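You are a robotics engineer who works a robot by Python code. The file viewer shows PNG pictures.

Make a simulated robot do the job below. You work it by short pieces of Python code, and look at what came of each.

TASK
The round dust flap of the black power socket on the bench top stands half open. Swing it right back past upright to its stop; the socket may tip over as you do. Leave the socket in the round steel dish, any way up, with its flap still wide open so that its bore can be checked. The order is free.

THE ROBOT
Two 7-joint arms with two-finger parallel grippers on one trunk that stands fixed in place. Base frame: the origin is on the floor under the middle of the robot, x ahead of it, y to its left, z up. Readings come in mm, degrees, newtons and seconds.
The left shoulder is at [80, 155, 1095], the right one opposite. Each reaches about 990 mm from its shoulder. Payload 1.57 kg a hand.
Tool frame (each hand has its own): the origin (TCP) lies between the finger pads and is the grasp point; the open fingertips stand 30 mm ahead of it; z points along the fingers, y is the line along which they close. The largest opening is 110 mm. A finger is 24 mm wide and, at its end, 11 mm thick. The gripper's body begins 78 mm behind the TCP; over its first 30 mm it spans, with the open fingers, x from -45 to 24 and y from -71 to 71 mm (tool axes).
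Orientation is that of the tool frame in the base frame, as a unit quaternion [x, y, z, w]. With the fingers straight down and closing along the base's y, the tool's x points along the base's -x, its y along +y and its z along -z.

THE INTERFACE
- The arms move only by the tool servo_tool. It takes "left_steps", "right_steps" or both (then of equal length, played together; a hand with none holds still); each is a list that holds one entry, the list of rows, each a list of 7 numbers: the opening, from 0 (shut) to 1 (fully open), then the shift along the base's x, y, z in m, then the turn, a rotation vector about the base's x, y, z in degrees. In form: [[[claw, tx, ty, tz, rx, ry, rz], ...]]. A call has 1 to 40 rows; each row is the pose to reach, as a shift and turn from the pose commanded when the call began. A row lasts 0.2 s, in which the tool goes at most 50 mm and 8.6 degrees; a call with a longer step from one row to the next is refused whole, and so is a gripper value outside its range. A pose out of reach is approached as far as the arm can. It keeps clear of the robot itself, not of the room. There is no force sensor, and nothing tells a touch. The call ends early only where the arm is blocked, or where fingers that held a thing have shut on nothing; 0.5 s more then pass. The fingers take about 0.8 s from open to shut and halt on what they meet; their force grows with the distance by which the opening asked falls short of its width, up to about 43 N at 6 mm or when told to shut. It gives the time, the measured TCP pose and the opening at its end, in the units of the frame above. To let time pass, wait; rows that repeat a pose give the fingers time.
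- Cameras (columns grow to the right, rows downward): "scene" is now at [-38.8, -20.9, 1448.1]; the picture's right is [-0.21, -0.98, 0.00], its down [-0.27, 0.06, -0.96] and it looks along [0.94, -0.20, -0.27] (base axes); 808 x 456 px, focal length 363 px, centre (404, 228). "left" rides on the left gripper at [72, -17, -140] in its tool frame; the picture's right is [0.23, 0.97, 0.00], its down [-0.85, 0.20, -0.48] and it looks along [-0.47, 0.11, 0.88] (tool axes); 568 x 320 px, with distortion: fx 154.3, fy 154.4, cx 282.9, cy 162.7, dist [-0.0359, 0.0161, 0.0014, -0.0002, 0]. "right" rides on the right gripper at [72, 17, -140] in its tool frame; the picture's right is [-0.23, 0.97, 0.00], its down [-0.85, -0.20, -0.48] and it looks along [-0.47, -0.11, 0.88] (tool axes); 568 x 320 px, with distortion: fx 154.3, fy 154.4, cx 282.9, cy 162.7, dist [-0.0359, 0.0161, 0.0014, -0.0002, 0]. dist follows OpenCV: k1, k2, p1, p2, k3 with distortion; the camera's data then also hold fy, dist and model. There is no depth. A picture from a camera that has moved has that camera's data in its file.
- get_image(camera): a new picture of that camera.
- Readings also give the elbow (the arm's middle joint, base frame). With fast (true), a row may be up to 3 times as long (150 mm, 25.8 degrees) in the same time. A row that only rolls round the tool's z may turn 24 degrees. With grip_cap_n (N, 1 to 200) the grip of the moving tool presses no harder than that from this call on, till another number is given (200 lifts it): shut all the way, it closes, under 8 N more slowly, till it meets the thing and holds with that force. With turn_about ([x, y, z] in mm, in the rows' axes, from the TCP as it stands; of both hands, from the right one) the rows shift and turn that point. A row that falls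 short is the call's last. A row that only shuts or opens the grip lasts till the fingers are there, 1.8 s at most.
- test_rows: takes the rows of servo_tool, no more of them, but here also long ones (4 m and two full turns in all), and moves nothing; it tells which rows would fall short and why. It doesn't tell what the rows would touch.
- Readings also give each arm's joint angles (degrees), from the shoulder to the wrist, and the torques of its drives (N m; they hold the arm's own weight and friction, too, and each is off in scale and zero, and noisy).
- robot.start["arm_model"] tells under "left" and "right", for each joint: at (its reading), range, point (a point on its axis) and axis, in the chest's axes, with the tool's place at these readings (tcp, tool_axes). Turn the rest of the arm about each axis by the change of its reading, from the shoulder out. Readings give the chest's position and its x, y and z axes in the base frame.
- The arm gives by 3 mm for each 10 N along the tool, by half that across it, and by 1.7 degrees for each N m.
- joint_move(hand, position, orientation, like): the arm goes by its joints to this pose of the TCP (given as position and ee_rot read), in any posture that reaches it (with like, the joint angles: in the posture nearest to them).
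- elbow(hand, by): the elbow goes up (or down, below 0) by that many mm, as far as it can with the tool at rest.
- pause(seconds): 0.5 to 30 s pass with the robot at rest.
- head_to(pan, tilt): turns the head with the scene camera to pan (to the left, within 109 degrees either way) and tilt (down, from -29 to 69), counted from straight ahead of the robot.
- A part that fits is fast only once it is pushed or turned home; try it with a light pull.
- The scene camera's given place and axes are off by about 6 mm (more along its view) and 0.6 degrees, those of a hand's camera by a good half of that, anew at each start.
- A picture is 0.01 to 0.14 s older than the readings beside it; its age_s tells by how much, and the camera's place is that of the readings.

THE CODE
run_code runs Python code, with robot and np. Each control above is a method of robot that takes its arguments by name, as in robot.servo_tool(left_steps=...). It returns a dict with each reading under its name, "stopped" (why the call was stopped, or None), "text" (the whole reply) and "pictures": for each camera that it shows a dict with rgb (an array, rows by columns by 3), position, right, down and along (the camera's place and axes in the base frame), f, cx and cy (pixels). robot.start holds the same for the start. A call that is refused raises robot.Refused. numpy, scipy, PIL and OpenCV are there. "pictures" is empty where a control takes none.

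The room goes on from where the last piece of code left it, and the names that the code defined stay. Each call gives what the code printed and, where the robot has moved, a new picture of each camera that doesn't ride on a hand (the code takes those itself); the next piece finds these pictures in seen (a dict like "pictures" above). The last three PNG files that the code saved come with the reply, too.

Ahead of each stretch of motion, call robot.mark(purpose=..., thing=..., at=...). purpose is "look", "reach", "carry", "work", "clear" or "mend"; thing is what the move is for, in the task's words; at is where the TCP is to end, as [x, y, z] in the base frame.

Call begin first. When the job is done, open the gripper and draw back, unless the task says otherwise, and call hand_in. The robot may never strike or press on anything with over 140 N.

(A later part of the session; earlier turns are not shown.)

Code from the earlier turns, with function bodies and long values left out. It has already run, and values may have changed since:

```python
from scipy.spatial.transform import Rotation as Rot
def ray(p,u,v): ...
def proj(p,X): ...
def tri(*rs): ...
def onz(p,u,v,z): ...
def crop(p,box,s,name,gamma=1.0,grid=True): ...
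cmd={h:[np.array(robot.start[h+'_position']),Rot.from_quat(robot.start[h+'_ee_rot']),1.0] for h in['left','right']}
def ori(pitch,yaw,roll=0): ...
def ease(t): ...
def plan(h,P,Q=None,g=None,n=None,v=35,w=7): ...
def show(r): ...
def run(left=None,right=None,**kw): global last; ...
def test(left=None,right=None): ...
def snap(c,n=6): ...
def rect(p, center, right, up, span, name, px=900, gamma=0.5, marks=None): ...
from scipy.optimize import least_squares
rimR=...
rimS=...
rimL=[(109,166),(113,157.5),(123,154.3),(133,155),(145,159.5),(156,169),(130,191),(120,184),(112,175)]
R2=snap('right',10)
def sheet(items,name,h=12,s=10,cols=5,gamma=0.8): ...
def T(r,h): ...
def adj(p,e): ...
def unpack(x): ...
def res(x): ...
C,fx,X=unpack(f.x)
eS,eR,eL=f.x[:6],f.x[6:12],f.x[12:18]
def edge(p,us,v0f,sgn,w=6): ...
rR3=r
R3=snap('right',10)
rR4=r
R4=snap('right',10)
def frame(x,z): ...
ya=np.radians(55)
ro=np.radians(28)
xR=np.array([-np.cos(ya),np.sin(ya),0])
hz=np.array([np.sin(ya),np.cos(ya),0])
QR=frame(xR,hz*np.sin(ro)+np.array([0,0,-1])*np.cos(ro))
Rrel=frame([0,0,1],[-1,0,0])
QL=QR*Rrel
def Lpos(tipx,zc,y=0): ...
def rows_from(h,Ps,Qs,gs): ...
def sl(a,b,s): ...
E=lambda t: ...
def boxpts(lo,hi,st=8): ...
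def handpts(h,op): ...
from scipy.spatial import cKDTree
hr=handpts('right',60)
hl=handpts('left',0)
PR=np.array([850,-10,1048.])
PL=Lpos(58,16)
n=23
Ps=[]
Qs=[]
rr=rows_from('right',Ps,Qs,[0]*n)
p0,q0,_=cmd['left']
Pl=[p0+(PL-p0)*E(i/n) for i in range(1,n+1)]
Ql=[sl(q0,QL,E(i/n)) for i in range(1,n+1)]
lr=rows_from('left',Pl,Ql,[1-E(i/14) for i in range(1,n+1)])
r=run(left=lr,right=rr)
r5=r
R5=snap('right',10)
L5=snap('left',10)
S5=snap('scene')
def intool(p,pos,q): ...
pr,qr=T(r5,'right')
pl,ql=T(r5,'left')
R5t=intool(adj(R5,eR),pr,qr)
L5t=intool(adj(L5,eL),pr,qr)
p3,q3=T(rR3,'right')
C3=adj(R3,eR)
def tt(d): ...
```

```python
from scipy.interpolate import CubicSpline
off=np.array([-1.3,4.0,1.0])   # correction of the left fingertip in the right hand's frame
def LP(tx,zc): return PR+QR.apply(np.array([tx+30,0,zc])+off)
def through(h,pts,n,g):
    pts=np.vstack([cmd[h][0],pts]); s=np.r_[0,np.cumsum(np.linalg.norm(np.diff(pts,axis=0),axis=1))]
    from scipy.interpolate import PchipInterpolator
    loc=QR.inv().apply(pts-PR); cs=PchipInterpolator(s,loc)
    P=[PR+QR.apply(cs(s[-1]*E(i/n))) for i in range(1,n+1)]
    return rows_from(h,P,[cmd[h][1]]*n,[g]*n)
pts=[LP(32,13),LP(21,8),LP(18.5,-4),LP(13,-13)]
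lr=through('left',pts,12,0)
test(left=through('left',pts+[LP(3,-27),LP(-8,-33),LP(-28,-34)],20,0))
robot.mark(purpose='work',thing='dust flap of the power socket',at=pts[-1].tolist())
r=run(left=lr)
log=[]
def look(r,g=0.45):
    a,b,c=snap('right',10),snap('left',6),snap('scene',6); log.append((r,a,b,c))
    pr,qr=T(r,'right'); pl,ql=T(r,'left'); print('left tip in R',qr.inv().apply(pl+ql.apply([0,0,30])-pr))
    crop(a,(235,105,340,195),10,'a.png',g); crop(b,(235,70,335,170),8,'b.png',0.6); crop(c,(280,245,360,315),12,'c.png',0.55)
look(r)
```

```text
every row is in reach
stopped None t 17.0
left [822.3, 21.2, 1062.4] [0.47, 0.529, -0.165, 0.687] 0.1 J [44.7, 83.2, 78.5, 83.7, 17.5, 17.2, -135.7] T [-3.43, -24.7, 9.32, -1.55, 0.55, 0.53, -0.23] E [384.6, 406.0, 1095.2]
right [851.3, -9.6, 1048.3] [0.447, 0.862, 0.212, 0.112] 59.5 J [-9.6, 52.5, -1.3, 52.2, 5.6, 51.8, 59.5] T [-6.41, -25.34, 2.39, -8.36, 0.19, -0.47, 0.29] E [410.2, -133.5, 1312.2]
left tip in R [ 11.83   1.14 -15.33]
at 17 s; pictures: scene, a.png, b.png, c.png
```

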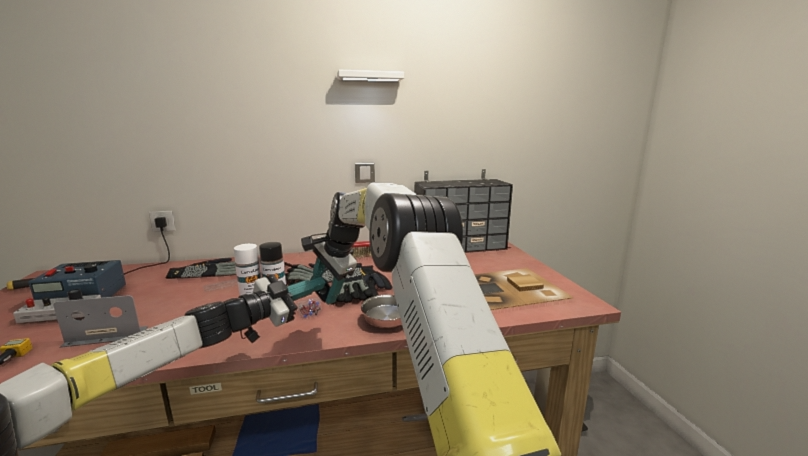

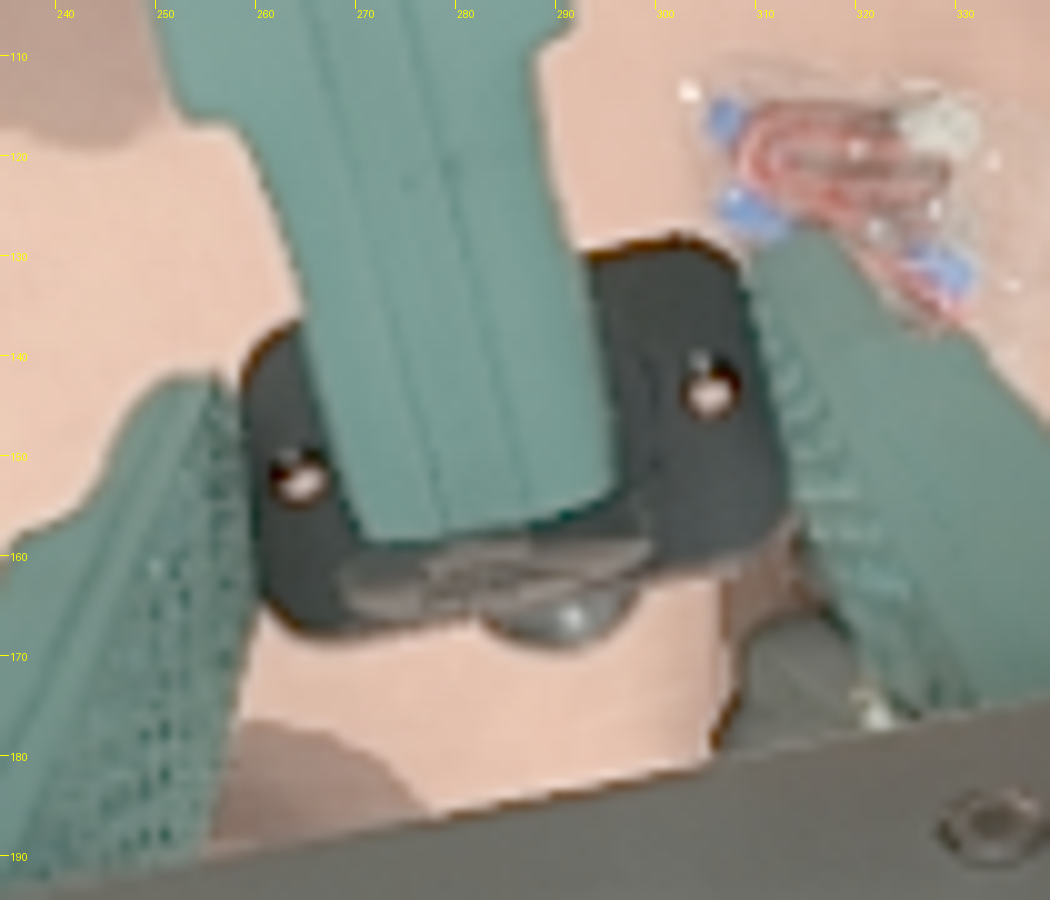

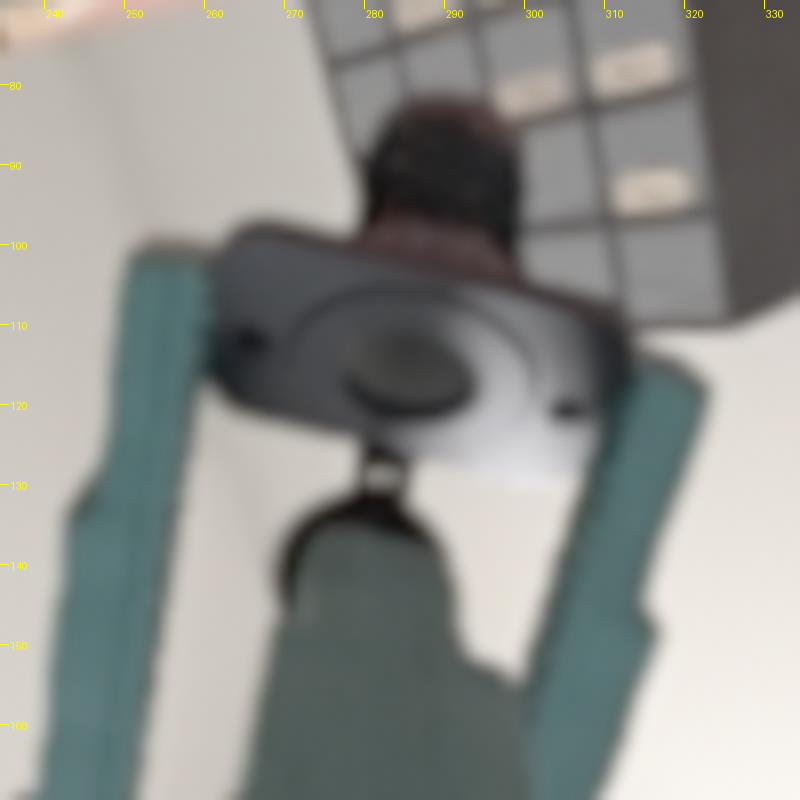

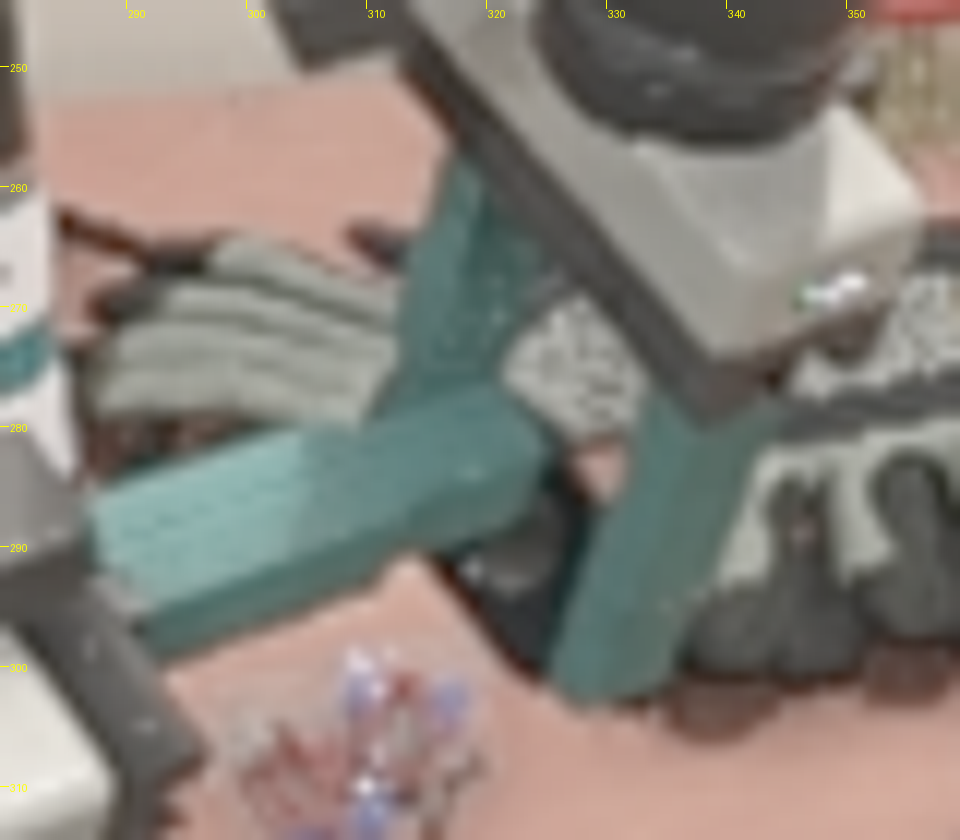

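```python
pts=[LP(4,-21)]
robot.mark(purpose='work',thing='dust flap of the power socket',at=pts[-1].tolist())
r=run(left=through('left',pts,3,0)); look(r)
def flange(p):
    g=p['rgb'][...,0]
    return [round(float(x),2) for x in (edge(p,[301],lambda u:128,-1,3)[0][1],edge(p,[266],lambda u:168,1,3)[0][1],edge(p,[307],lambda u:161,1,3)[0][1])]
for p in [R5]+[l[1] for l in log]: print(flange(p))
```

```text
stopped None t 18.2
left [824.1, 12.1, 1068.0] [0.469, 0.529, -0.165, 0.688] 0.1 J [43.7, 82.7, 78.7, 83.6, 17.6, 16.3, -135.1] T [-3.53, -23.91, 9.23, -1.37, 0.47, 0.53, -0.21] E [390.2, 400.3, 1095.8]
right [851.3, -9.7, 1048.2] [0.447, 0.862, 0.212, 0.112] 59.5 J [-9.6, 52.5, -1.3, 52.2, 5.6, 51.8, 59.5] T [-6.27, -25.42, 2.39, -8.56, 0.24, -0.44, 0.29] E [410.2, -133.5, 1312.2]
left tip in R [  3.41   0.57 -22.11]
[127.96, 168.97, 160.62]
[128.0, 168.94, 160.57]
[127.99, 168.95, 160.62]
at 18 s; pictures: scene, a.png, b.png, c.png
```

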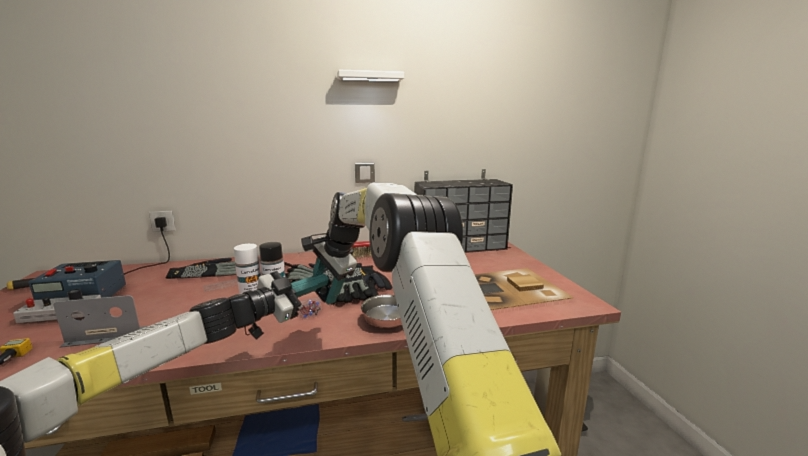

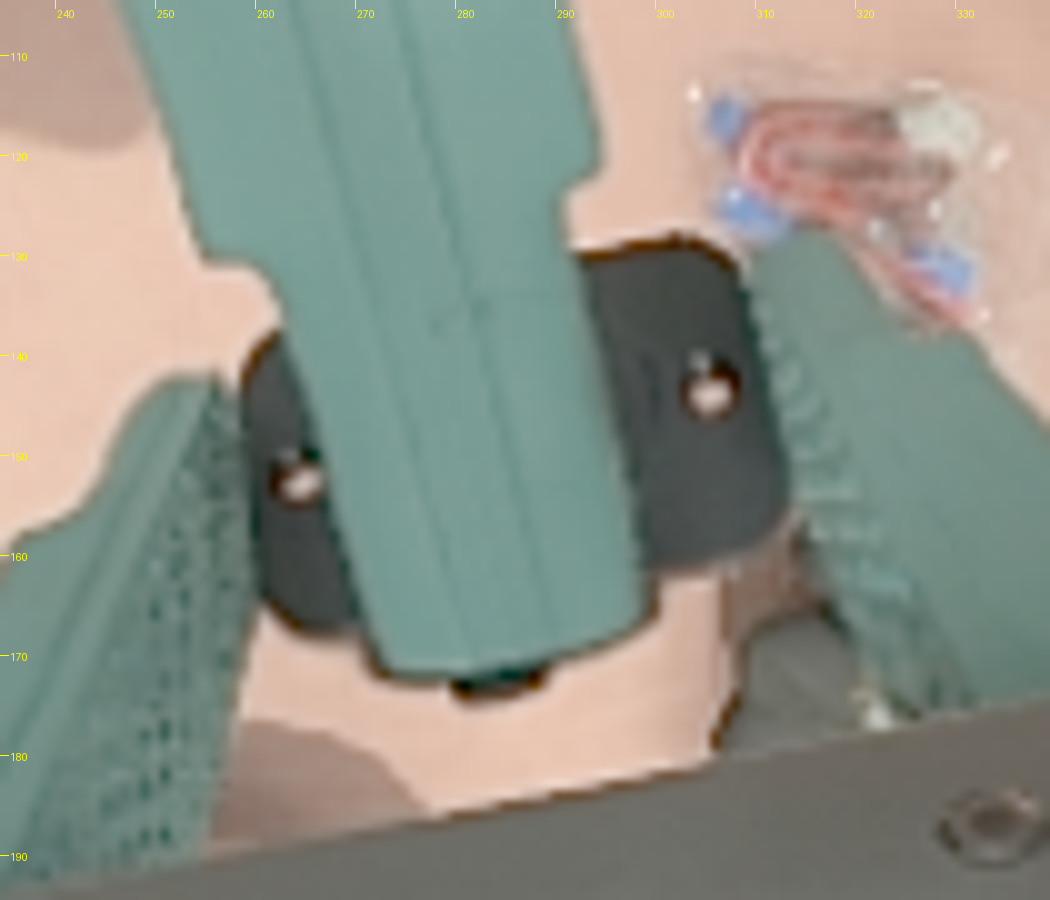

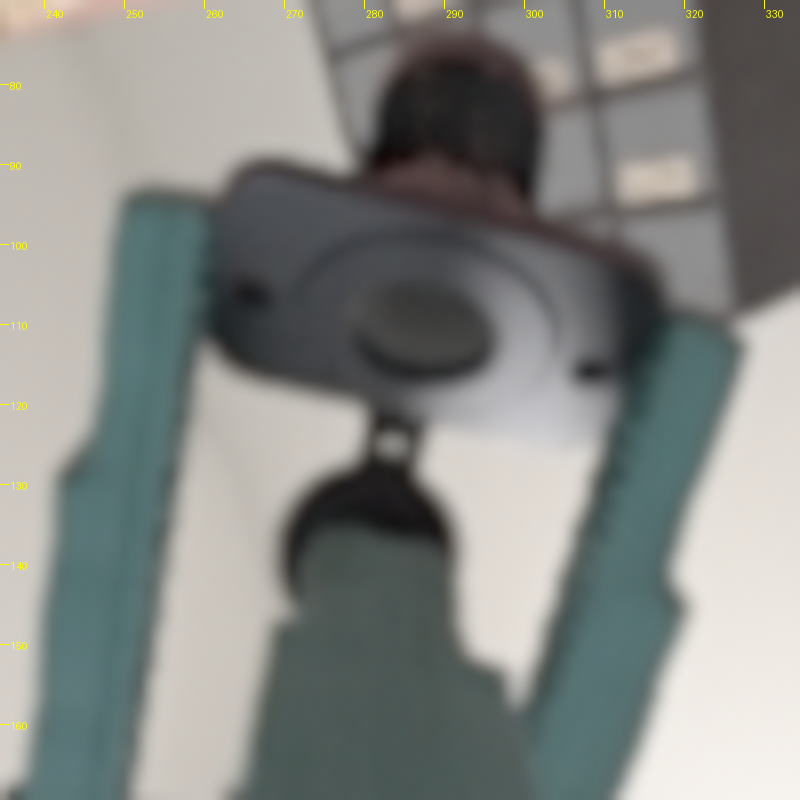

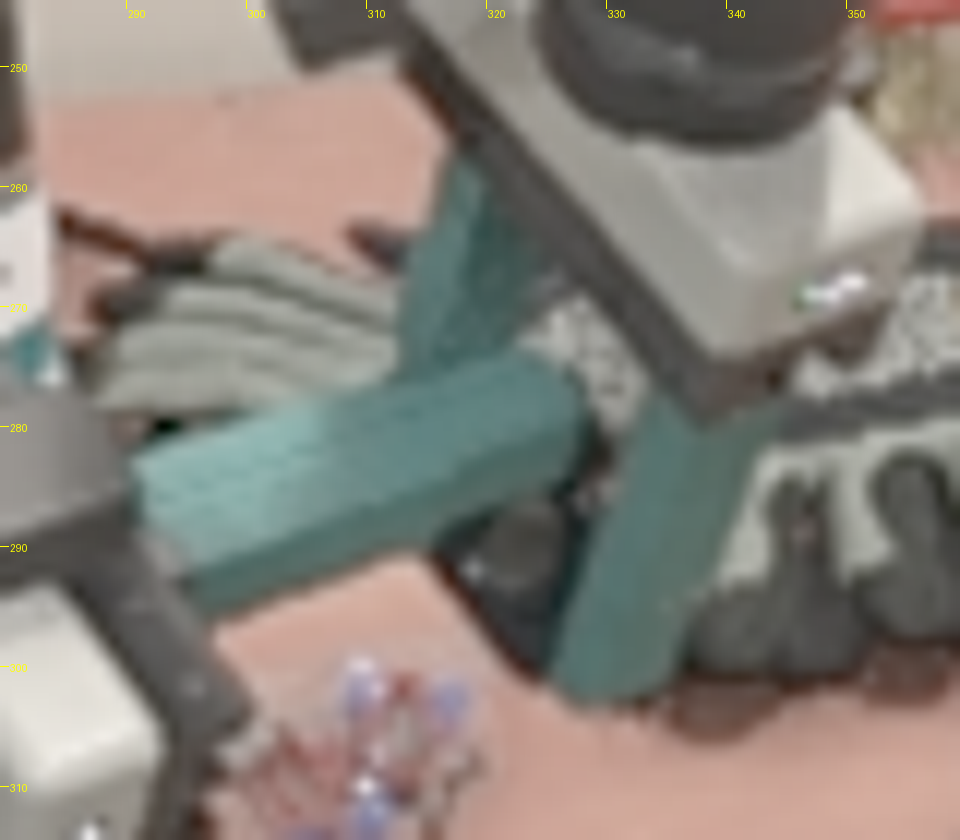

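```python
pts=[LP(-3,-26)]
robot.mark(purpose='work',thing='dust flap of the power socket',at=pts[-1].tolist())
r=run(left=through('left',pts,3,0)); look(r)
for p in [R5]+[l[1] for l in log]: print(flange(p))
```

```text
stopped None t 19.1
left [827.8, 5.6, 1072.8] [0.469, 0.529, -0.165, 0.688] 0.1 J [42.8, 82.5, 78.8, 83.2, 17.7, 15.8, -134.8] T [-2.99, -24.37, 9.17, -0.84, 0.49, 0.37, -0.14] E [391.6, 394.5, 1099.4]
right [851.3, -9.6, 1048.4] [0.447, 0.862, 0.212, 0.112] 59.5 J [-9.6, 52.5, -1.3, 52.2, 5.6, 51.8, 59.5] T [-6.53, -25.25, 2.52, -8.28, 0.19, -0.49, 0.21] E [410.2, -133.5, 1312.2]
left tip in R [ -4.13   2.01 -26.52]
[127.96, 168.97, 160.62]
[128.0, 168.94, 160.57]
[127.99, 168.95, 160.62]
[127.99, 168.95, 160.55]
at 19 s; pictures: scene, a.png, b.png, c.png
```

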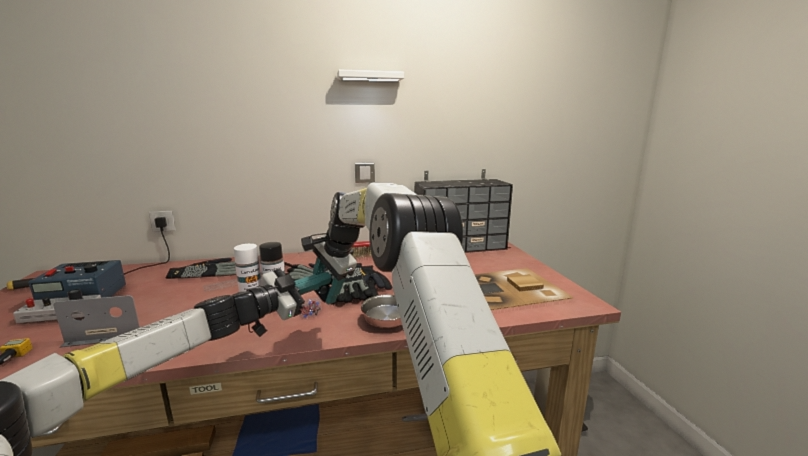

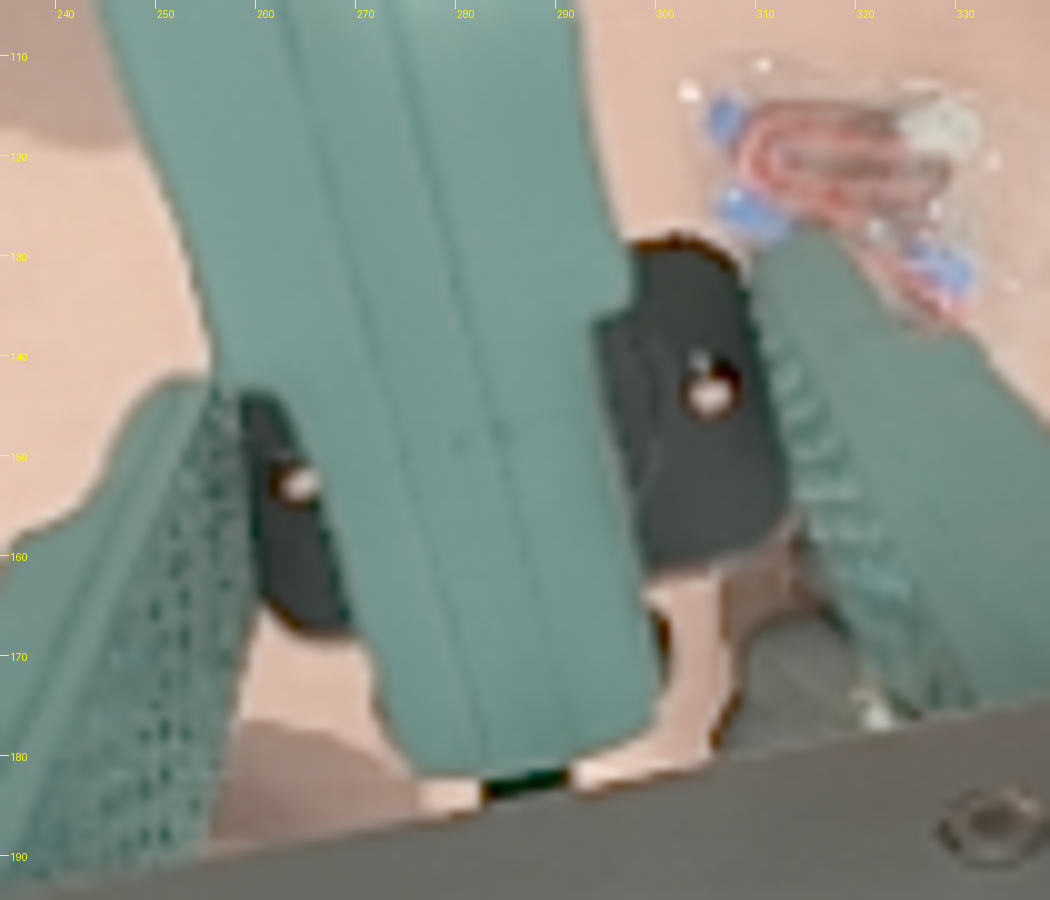

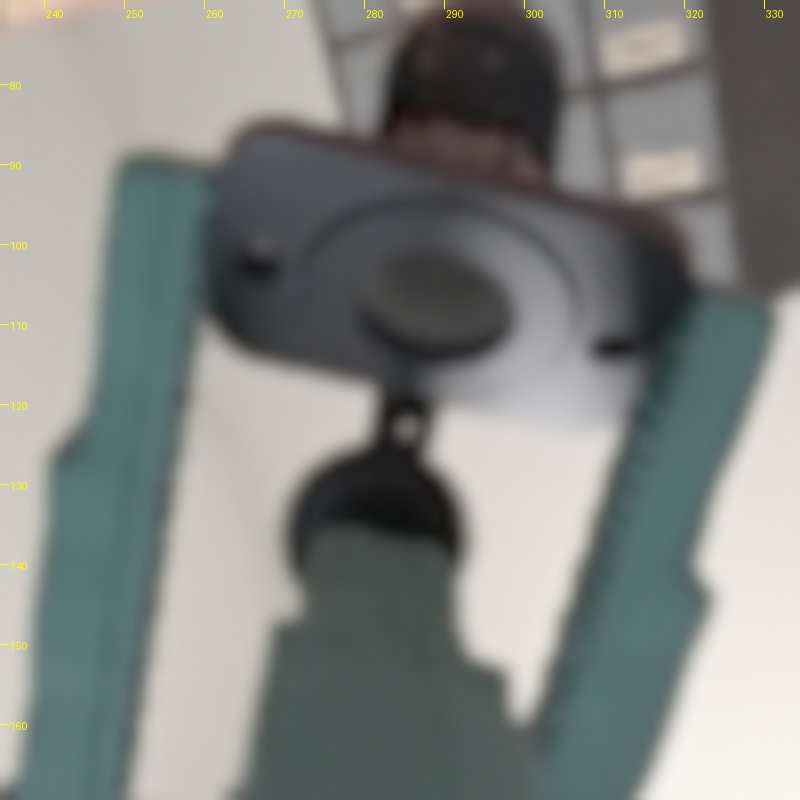

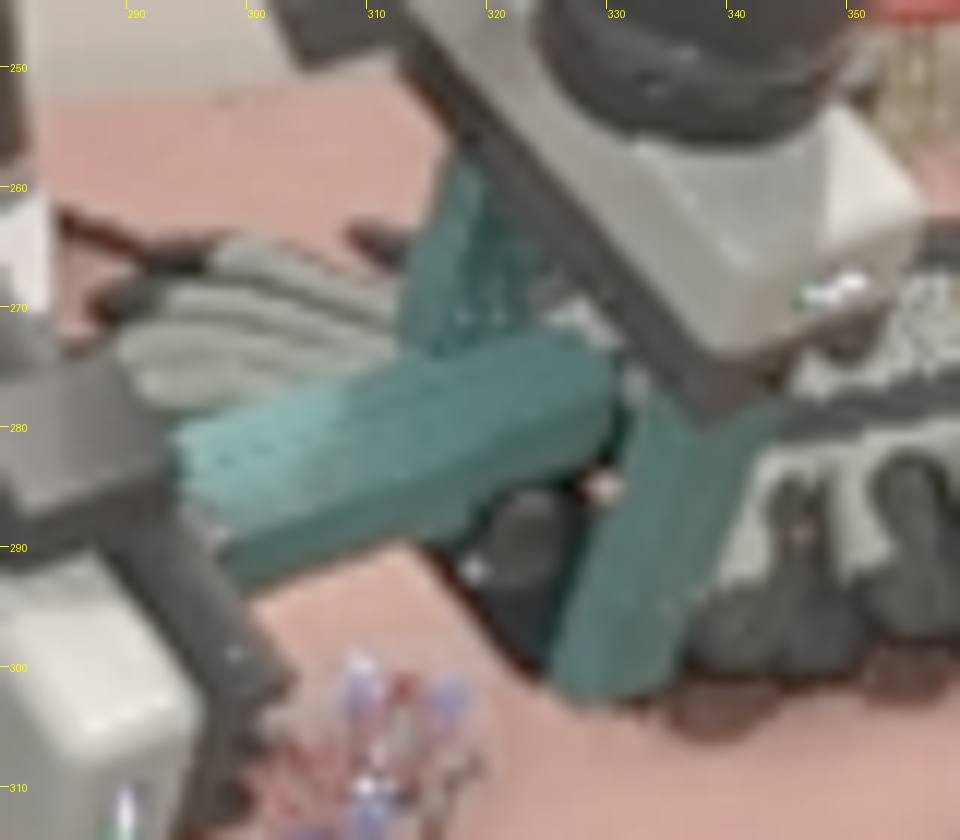

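```python
pts=[LP(-9,-32)]
robot.mark(purpose='work',thing='dust flap of the power socket',at=pts[-1].tolist())
r=run(left=through('left',pts,3,0)); look(r)
for p in [R5]+[l[1] for l in log]: print(flange(p))
```

```text
stopped None t 20.2
left [828.6, -2.0, 1079.4] [0.469, 0.529, -0.165, 0.688] 0.1 J [42.1, 82.0, 78.9, 83.2, 17.8, 15.2, -134.3] T [-3.26, -23.89, 9.58, -0.97, 0.46, 0.41, -0.22] E [395.1, 391.4, 1107.0]
right [851.3, -9.7, 1048.3] [0.447, 0.862, 0.212, 0.112] 59.5 J [-9.6, 52.5, -1.3, 52.2, 5.6, 51.8, 59.5] T [-6.83, -25.56, 2.71, -8.06, 0.2, -0.59, 0.36] E [410.2, -133.5, 1312.2]
left tip in R [-10.75   1.88 -34.13]
[127.96, 168.97, 160.62]
[128.0, 168.94, 160.57]
[127.99, 168.95, 160.62]
[127.99, 168.95, 160.55]
[128.0, 168.93, 160.61]
at 20 s; pictures: scene, a.png, b.png, c.png
```

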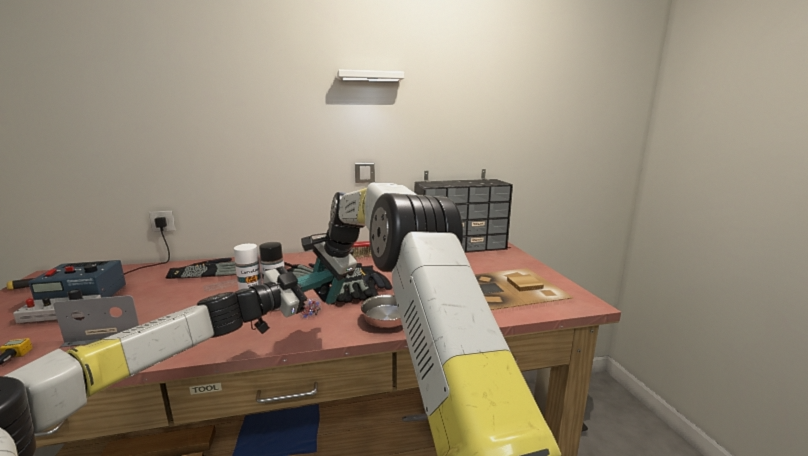

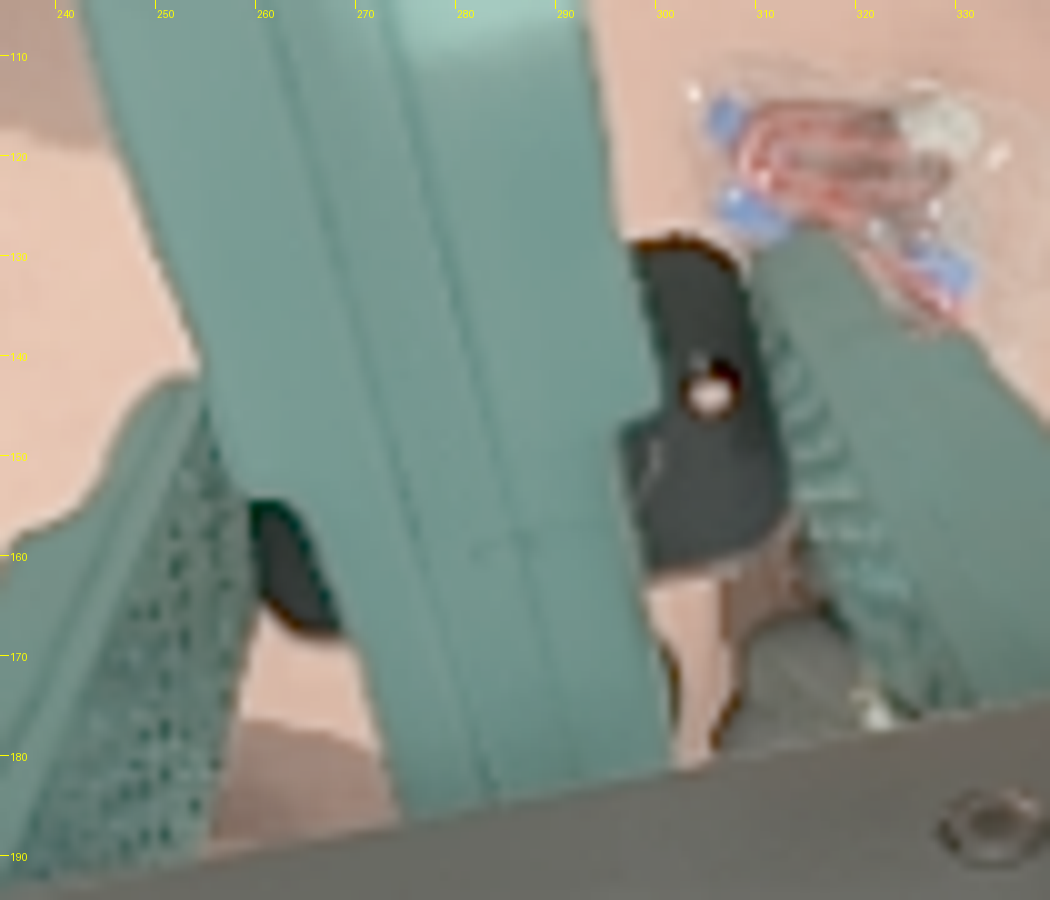

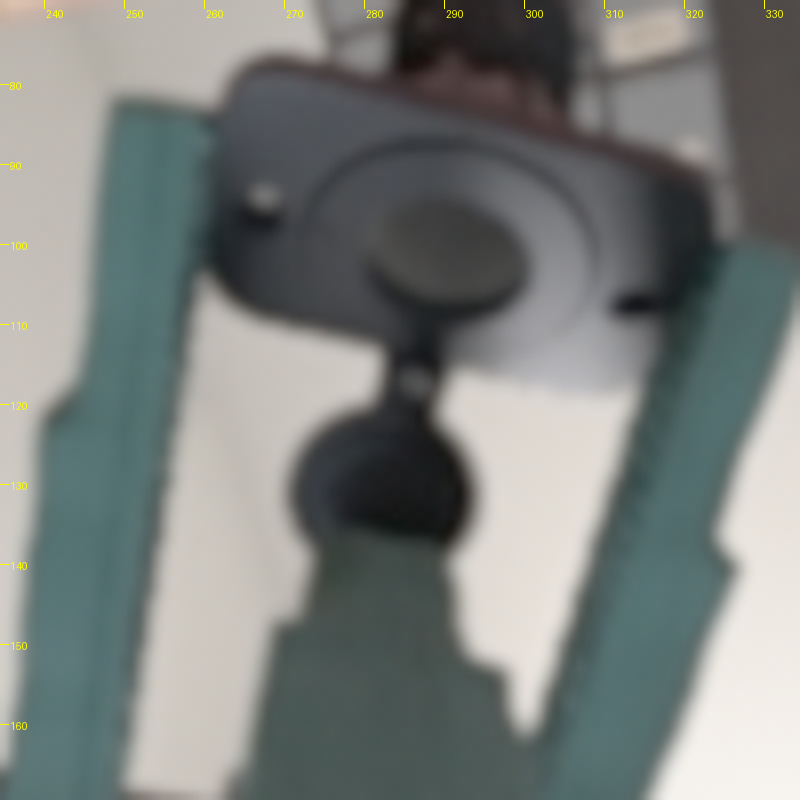

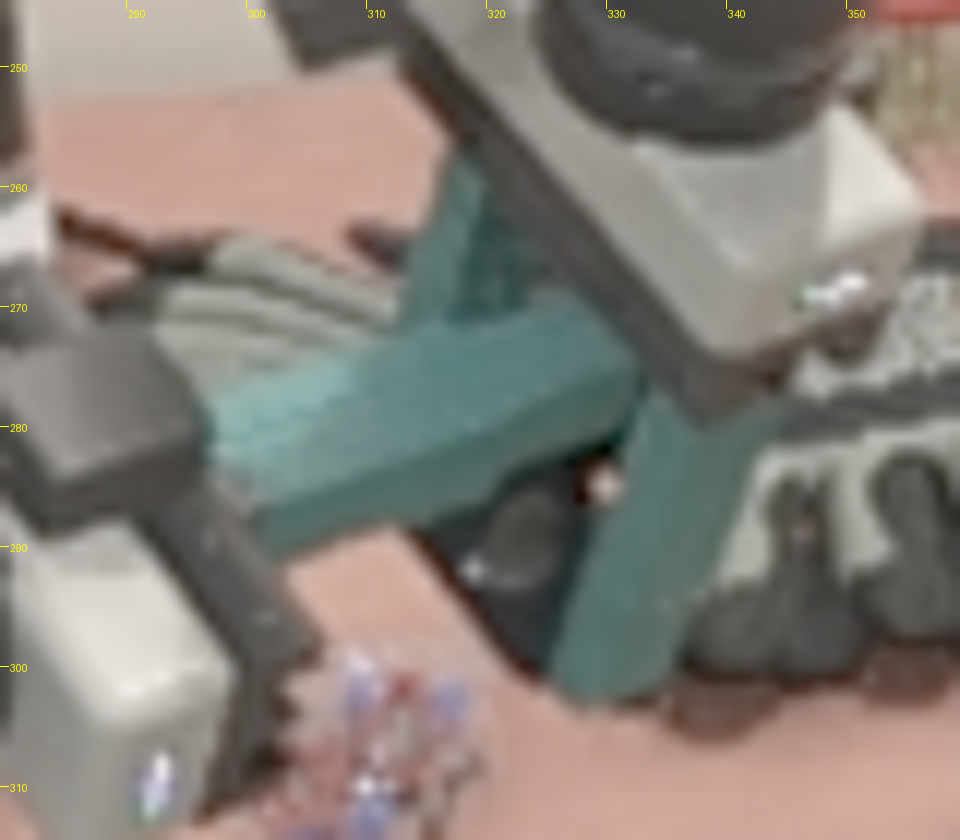

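```python
def look(r,g=0.45):
    a,b,c=snap('right',10),snap('left',6),snap('scene',6); log.append((r,a,b,c))
    pr,qr=T(r,'right'); pl,ql=T(r,'left'); print('left tip in R',qr.inv().apply(pl+ql.apply([0,0,30])-pr))
    crop(a,(235,105,340,195),10,'a.png',g); crop(b,(235,45,345,165),8,'b.png',0.6); crop(c,(265,215,365,315),10,'c.png',0.55)
    for p in [R5]+[l[1] for l in log[-3:]]: print(flange(p))
pts=[LP(-14.5,-31.5)]
robot.mark(purpose='work',thing='dust flap of the power socket',at=pts[-1].tolist())
r=run(left=through('left',pts,2,0)); look(r)
```

```text
stopped None t 20.8
left [828.8, -5.4, 1078.3] [0.47, 0.529, -0.165, 0.687] 0.1 J [41.6, 82.1, 78.8, 82.6, 17.7, 15.3, -134.2] T [-5.09, -23.63, 8.85, -1.68, 0.38, -0.18, -0.21] E [396.6, 390.0, 1104.8]
right [850.8, -10.9, 1048.3] [0.447, 0.862, 0.211, 0.111] 59.5 J [-9.4, 52.7, -1.3, 51.8, 5.7, 52.1, 59.3] T [-9.23, -25.79, 4.74, -7.39, 0.94, 0.13, 0.3] E [415.4, -137.2, 1307.8]
left tip in R [-12.92   0.59 -33.45]
[127.96, 168.97, 160.62]
[127.99, 168.95, 160.55]
[128.0, 168.93, 160.61]
[127.78, 168.98, 160.56]
at 21 s; pictures: scene, a.png, b.png, c.png
```

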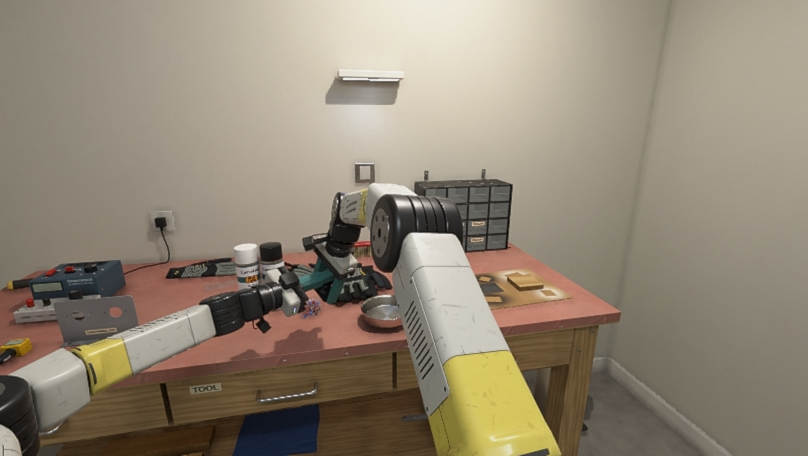

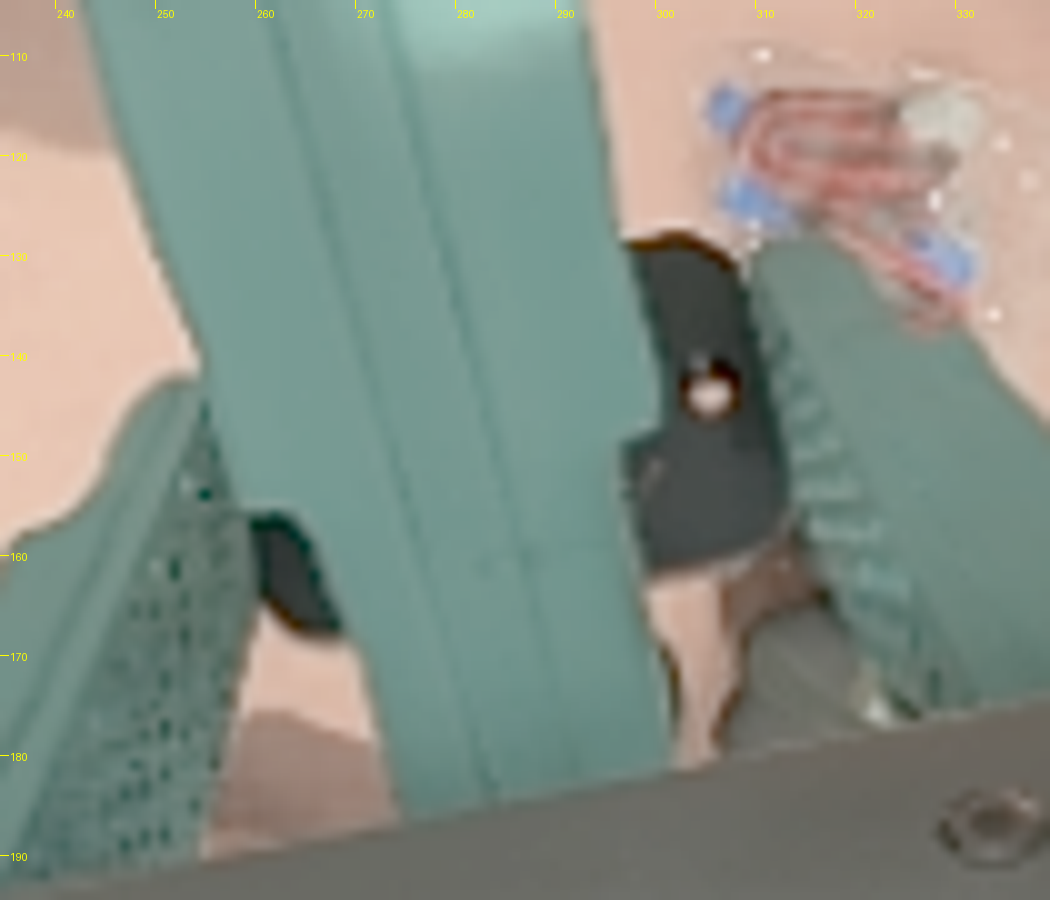

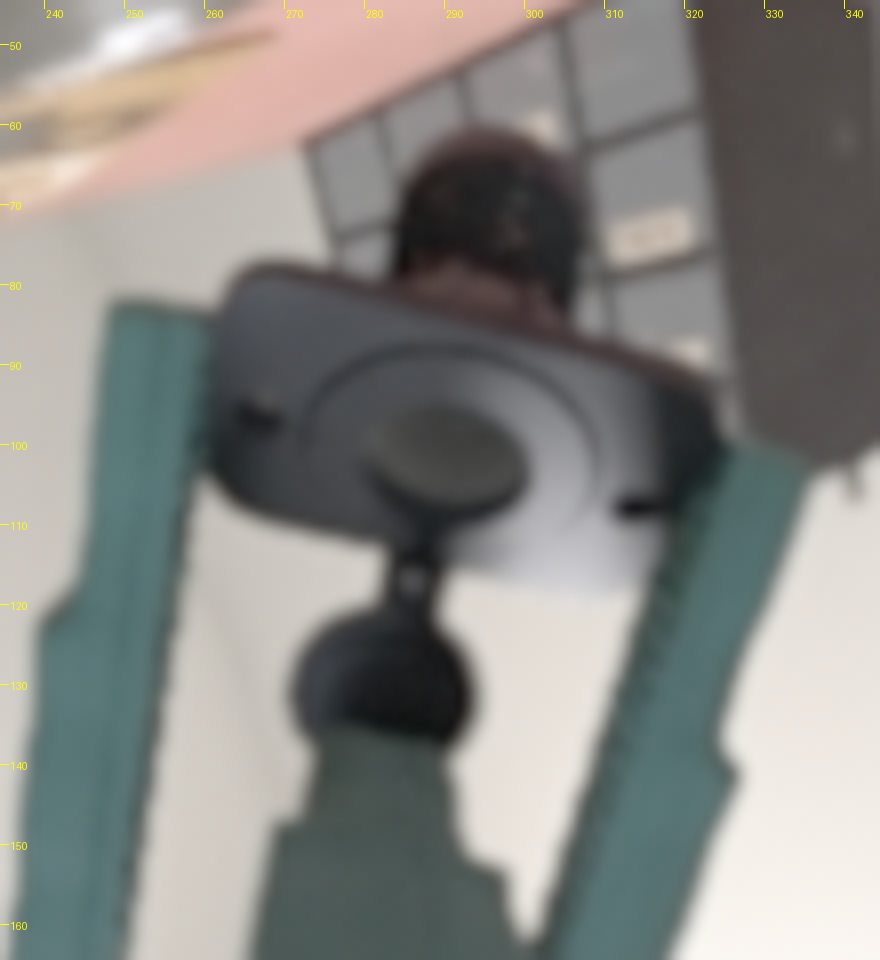

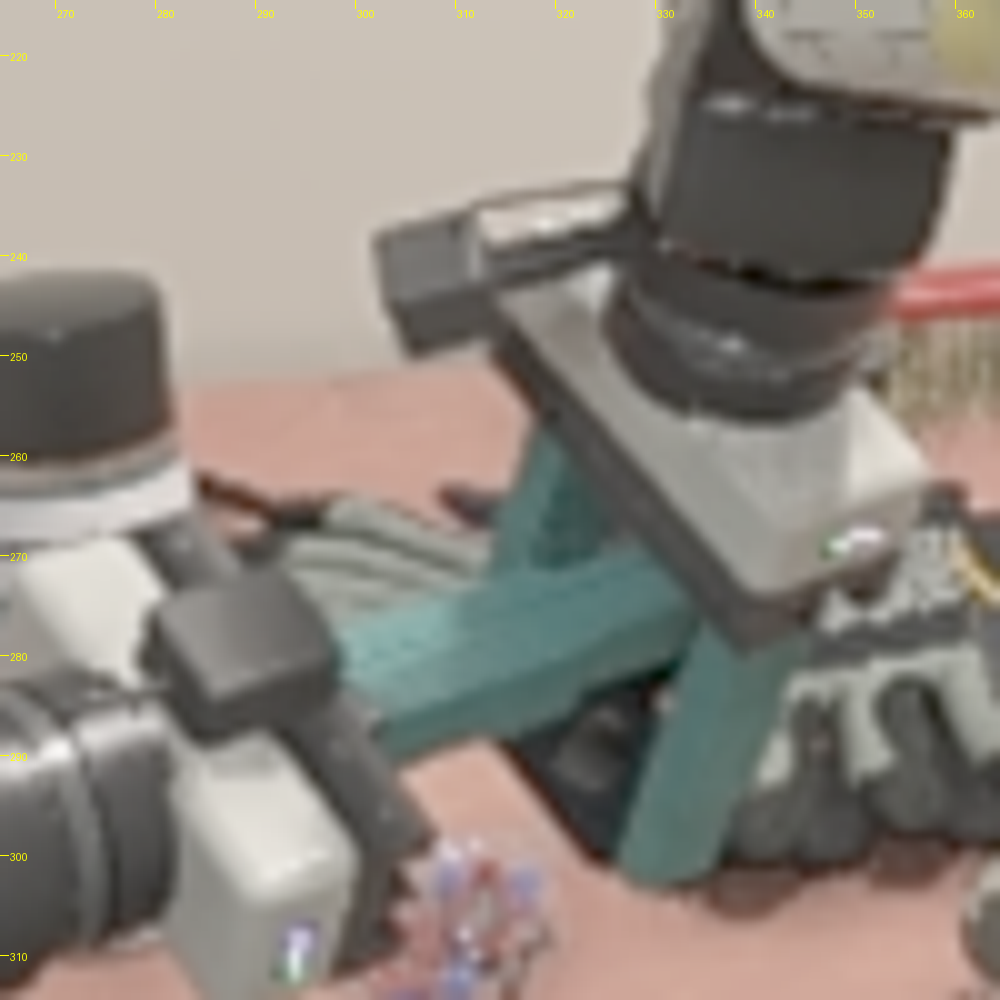

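```python
Pb=LP(115,-36)
robot.mark(purpose='clear',thing='dust flap of the power socket',at=Pb.tolist())
r=run(left=plan('left',Pb,g=0,n=7)); look(r); r6=r
crop(log[-1][1],(0,0,568,320),2,'c.png',0.8,False)
```

```text
stopped None t 22.6
left [755.1, 99.0, 1081.9] [0.469, 0.529, -0.165, 0.688] 0.1 J [59.0, 78.5, 80.2, 96.8, 19.6, 19.0, -135.8] T [-2.8, -22.18, 9.1, -1.96, 0.45, 0.6, -0.2] E [308.1, 474.2, 1116.3]
right [851.2, -8.9, 1048.6] [0.447, 0.862, 0.211, 0.112] 59.4 J [-9.6, 52.6, -1.3, 52.1, 5.6, 51.8, 59.5] T [-6.51, -25.34, 2.31, -7.96, 0.22, -0.57, 0.23] E [410.2, -134.3, 1309.1]
left tip in R [113.39   0.97 -37.68]
[127.96, 168.97, 160.62]
[128.0, 168.93, 160.61]
[127.78, 168.98, 160.56]
[127.75, 168.98, 160.88]
at 23 s; pictures: scene, a.png, b.png, c.png
```

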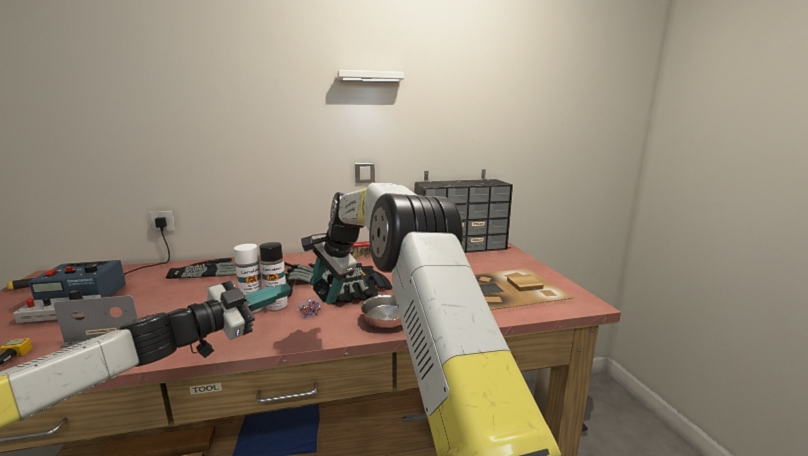

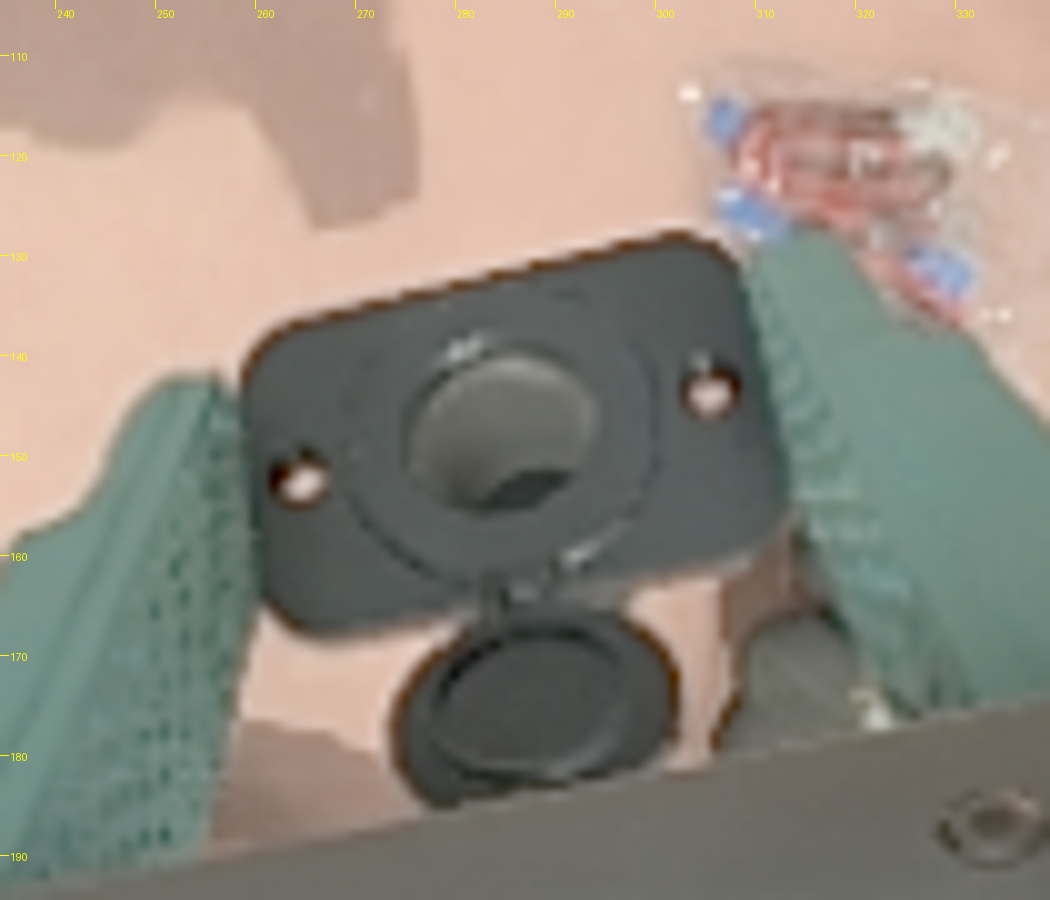

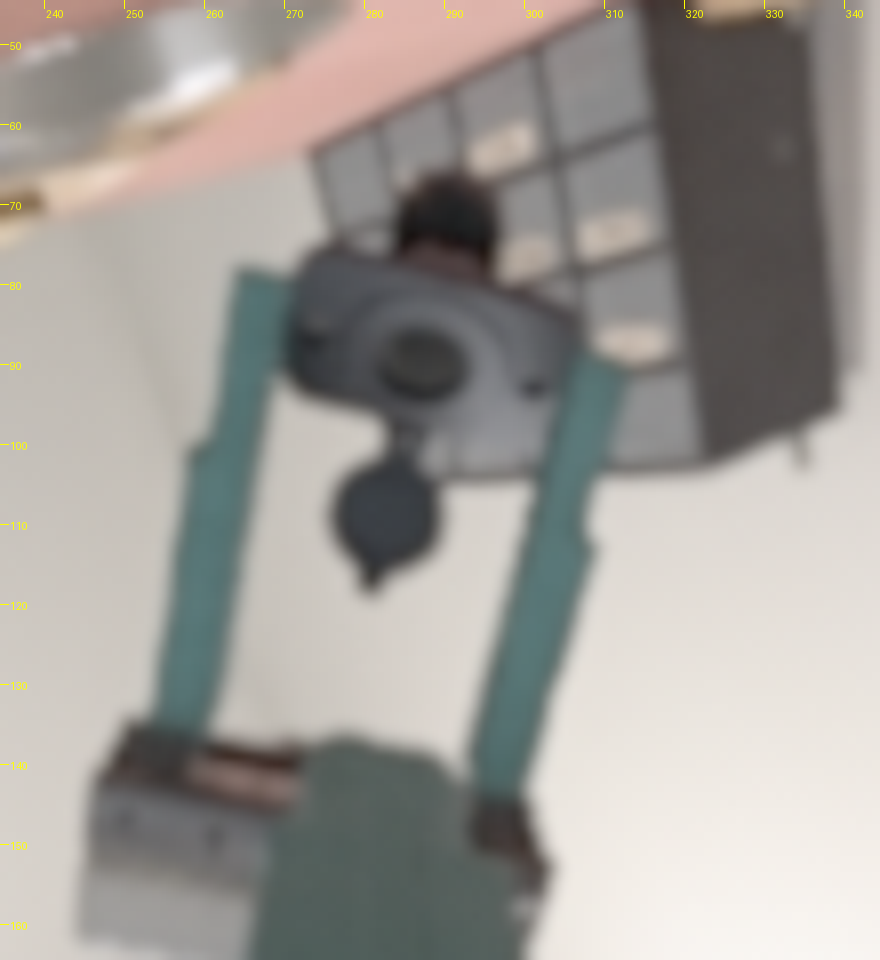

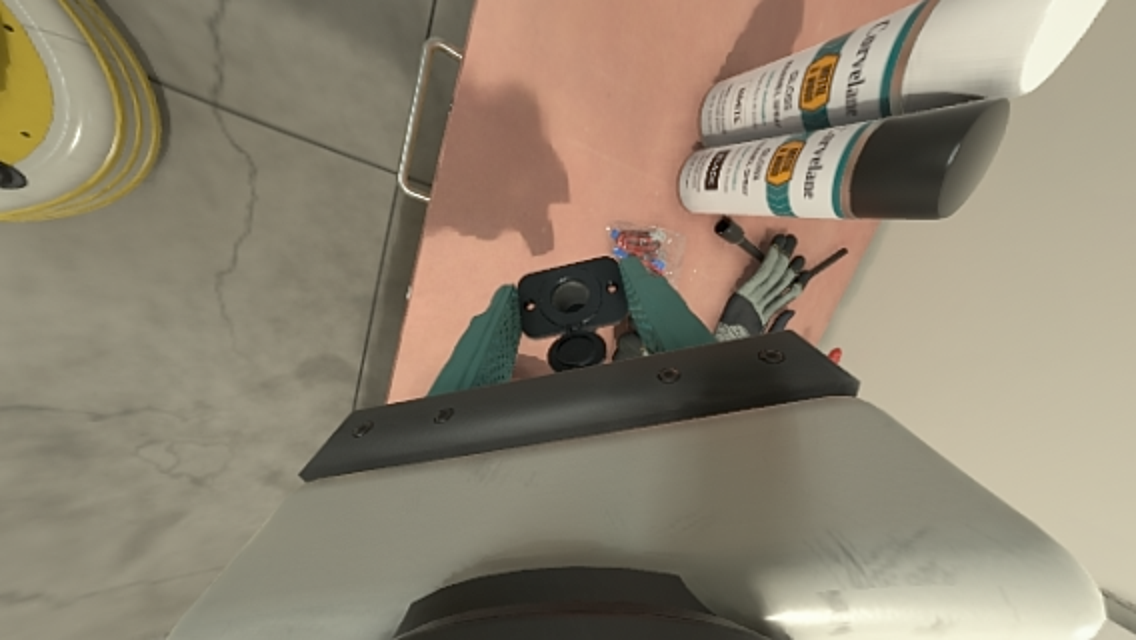

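```python
R6=log[-1][1]
crop(R2,(25,90,225,200),6,'a.png',0.8)
crop(R3,(0,70,220,200),6,'b.png',0.8)
crop(L5,(195,35,285,100),12,'c.png',0.8)
def resd(q):
    o=[]
    for p,l,s in((C['R1'],rimR,0),(C['S'],rimS,.5),(C['L'],rimL,0)):
        for u,v in l: o.append(np.linalg.norm(onz(p,u+s,v+s,q[2])[:2]-q[:2])-q[3])
    return o
fd=least_squares(resd,[890,-175,940,72]);print(fd.x,np.array(resd(fd.x)))
```

```text
[ 898.1  -178.94  942.16   74.99] [-0.64 -1.26  0.1  -0.14  0.57  0.23 -1.89 -1.32 -0.97 -1.07  1.9   2.33
  2.76  0.46 -0.33 -1.17 -1.29 -1.09 -0.68 -1.36 -3.84 -0.69 -2.22  1.46
  1.92  1.11 -1.34 -0.52 -0.7  -0.94  0.68  3.03  2.61  4.4   0.33 -0.43]
at 23 s; pictures: a.png, b.png, c.png
```

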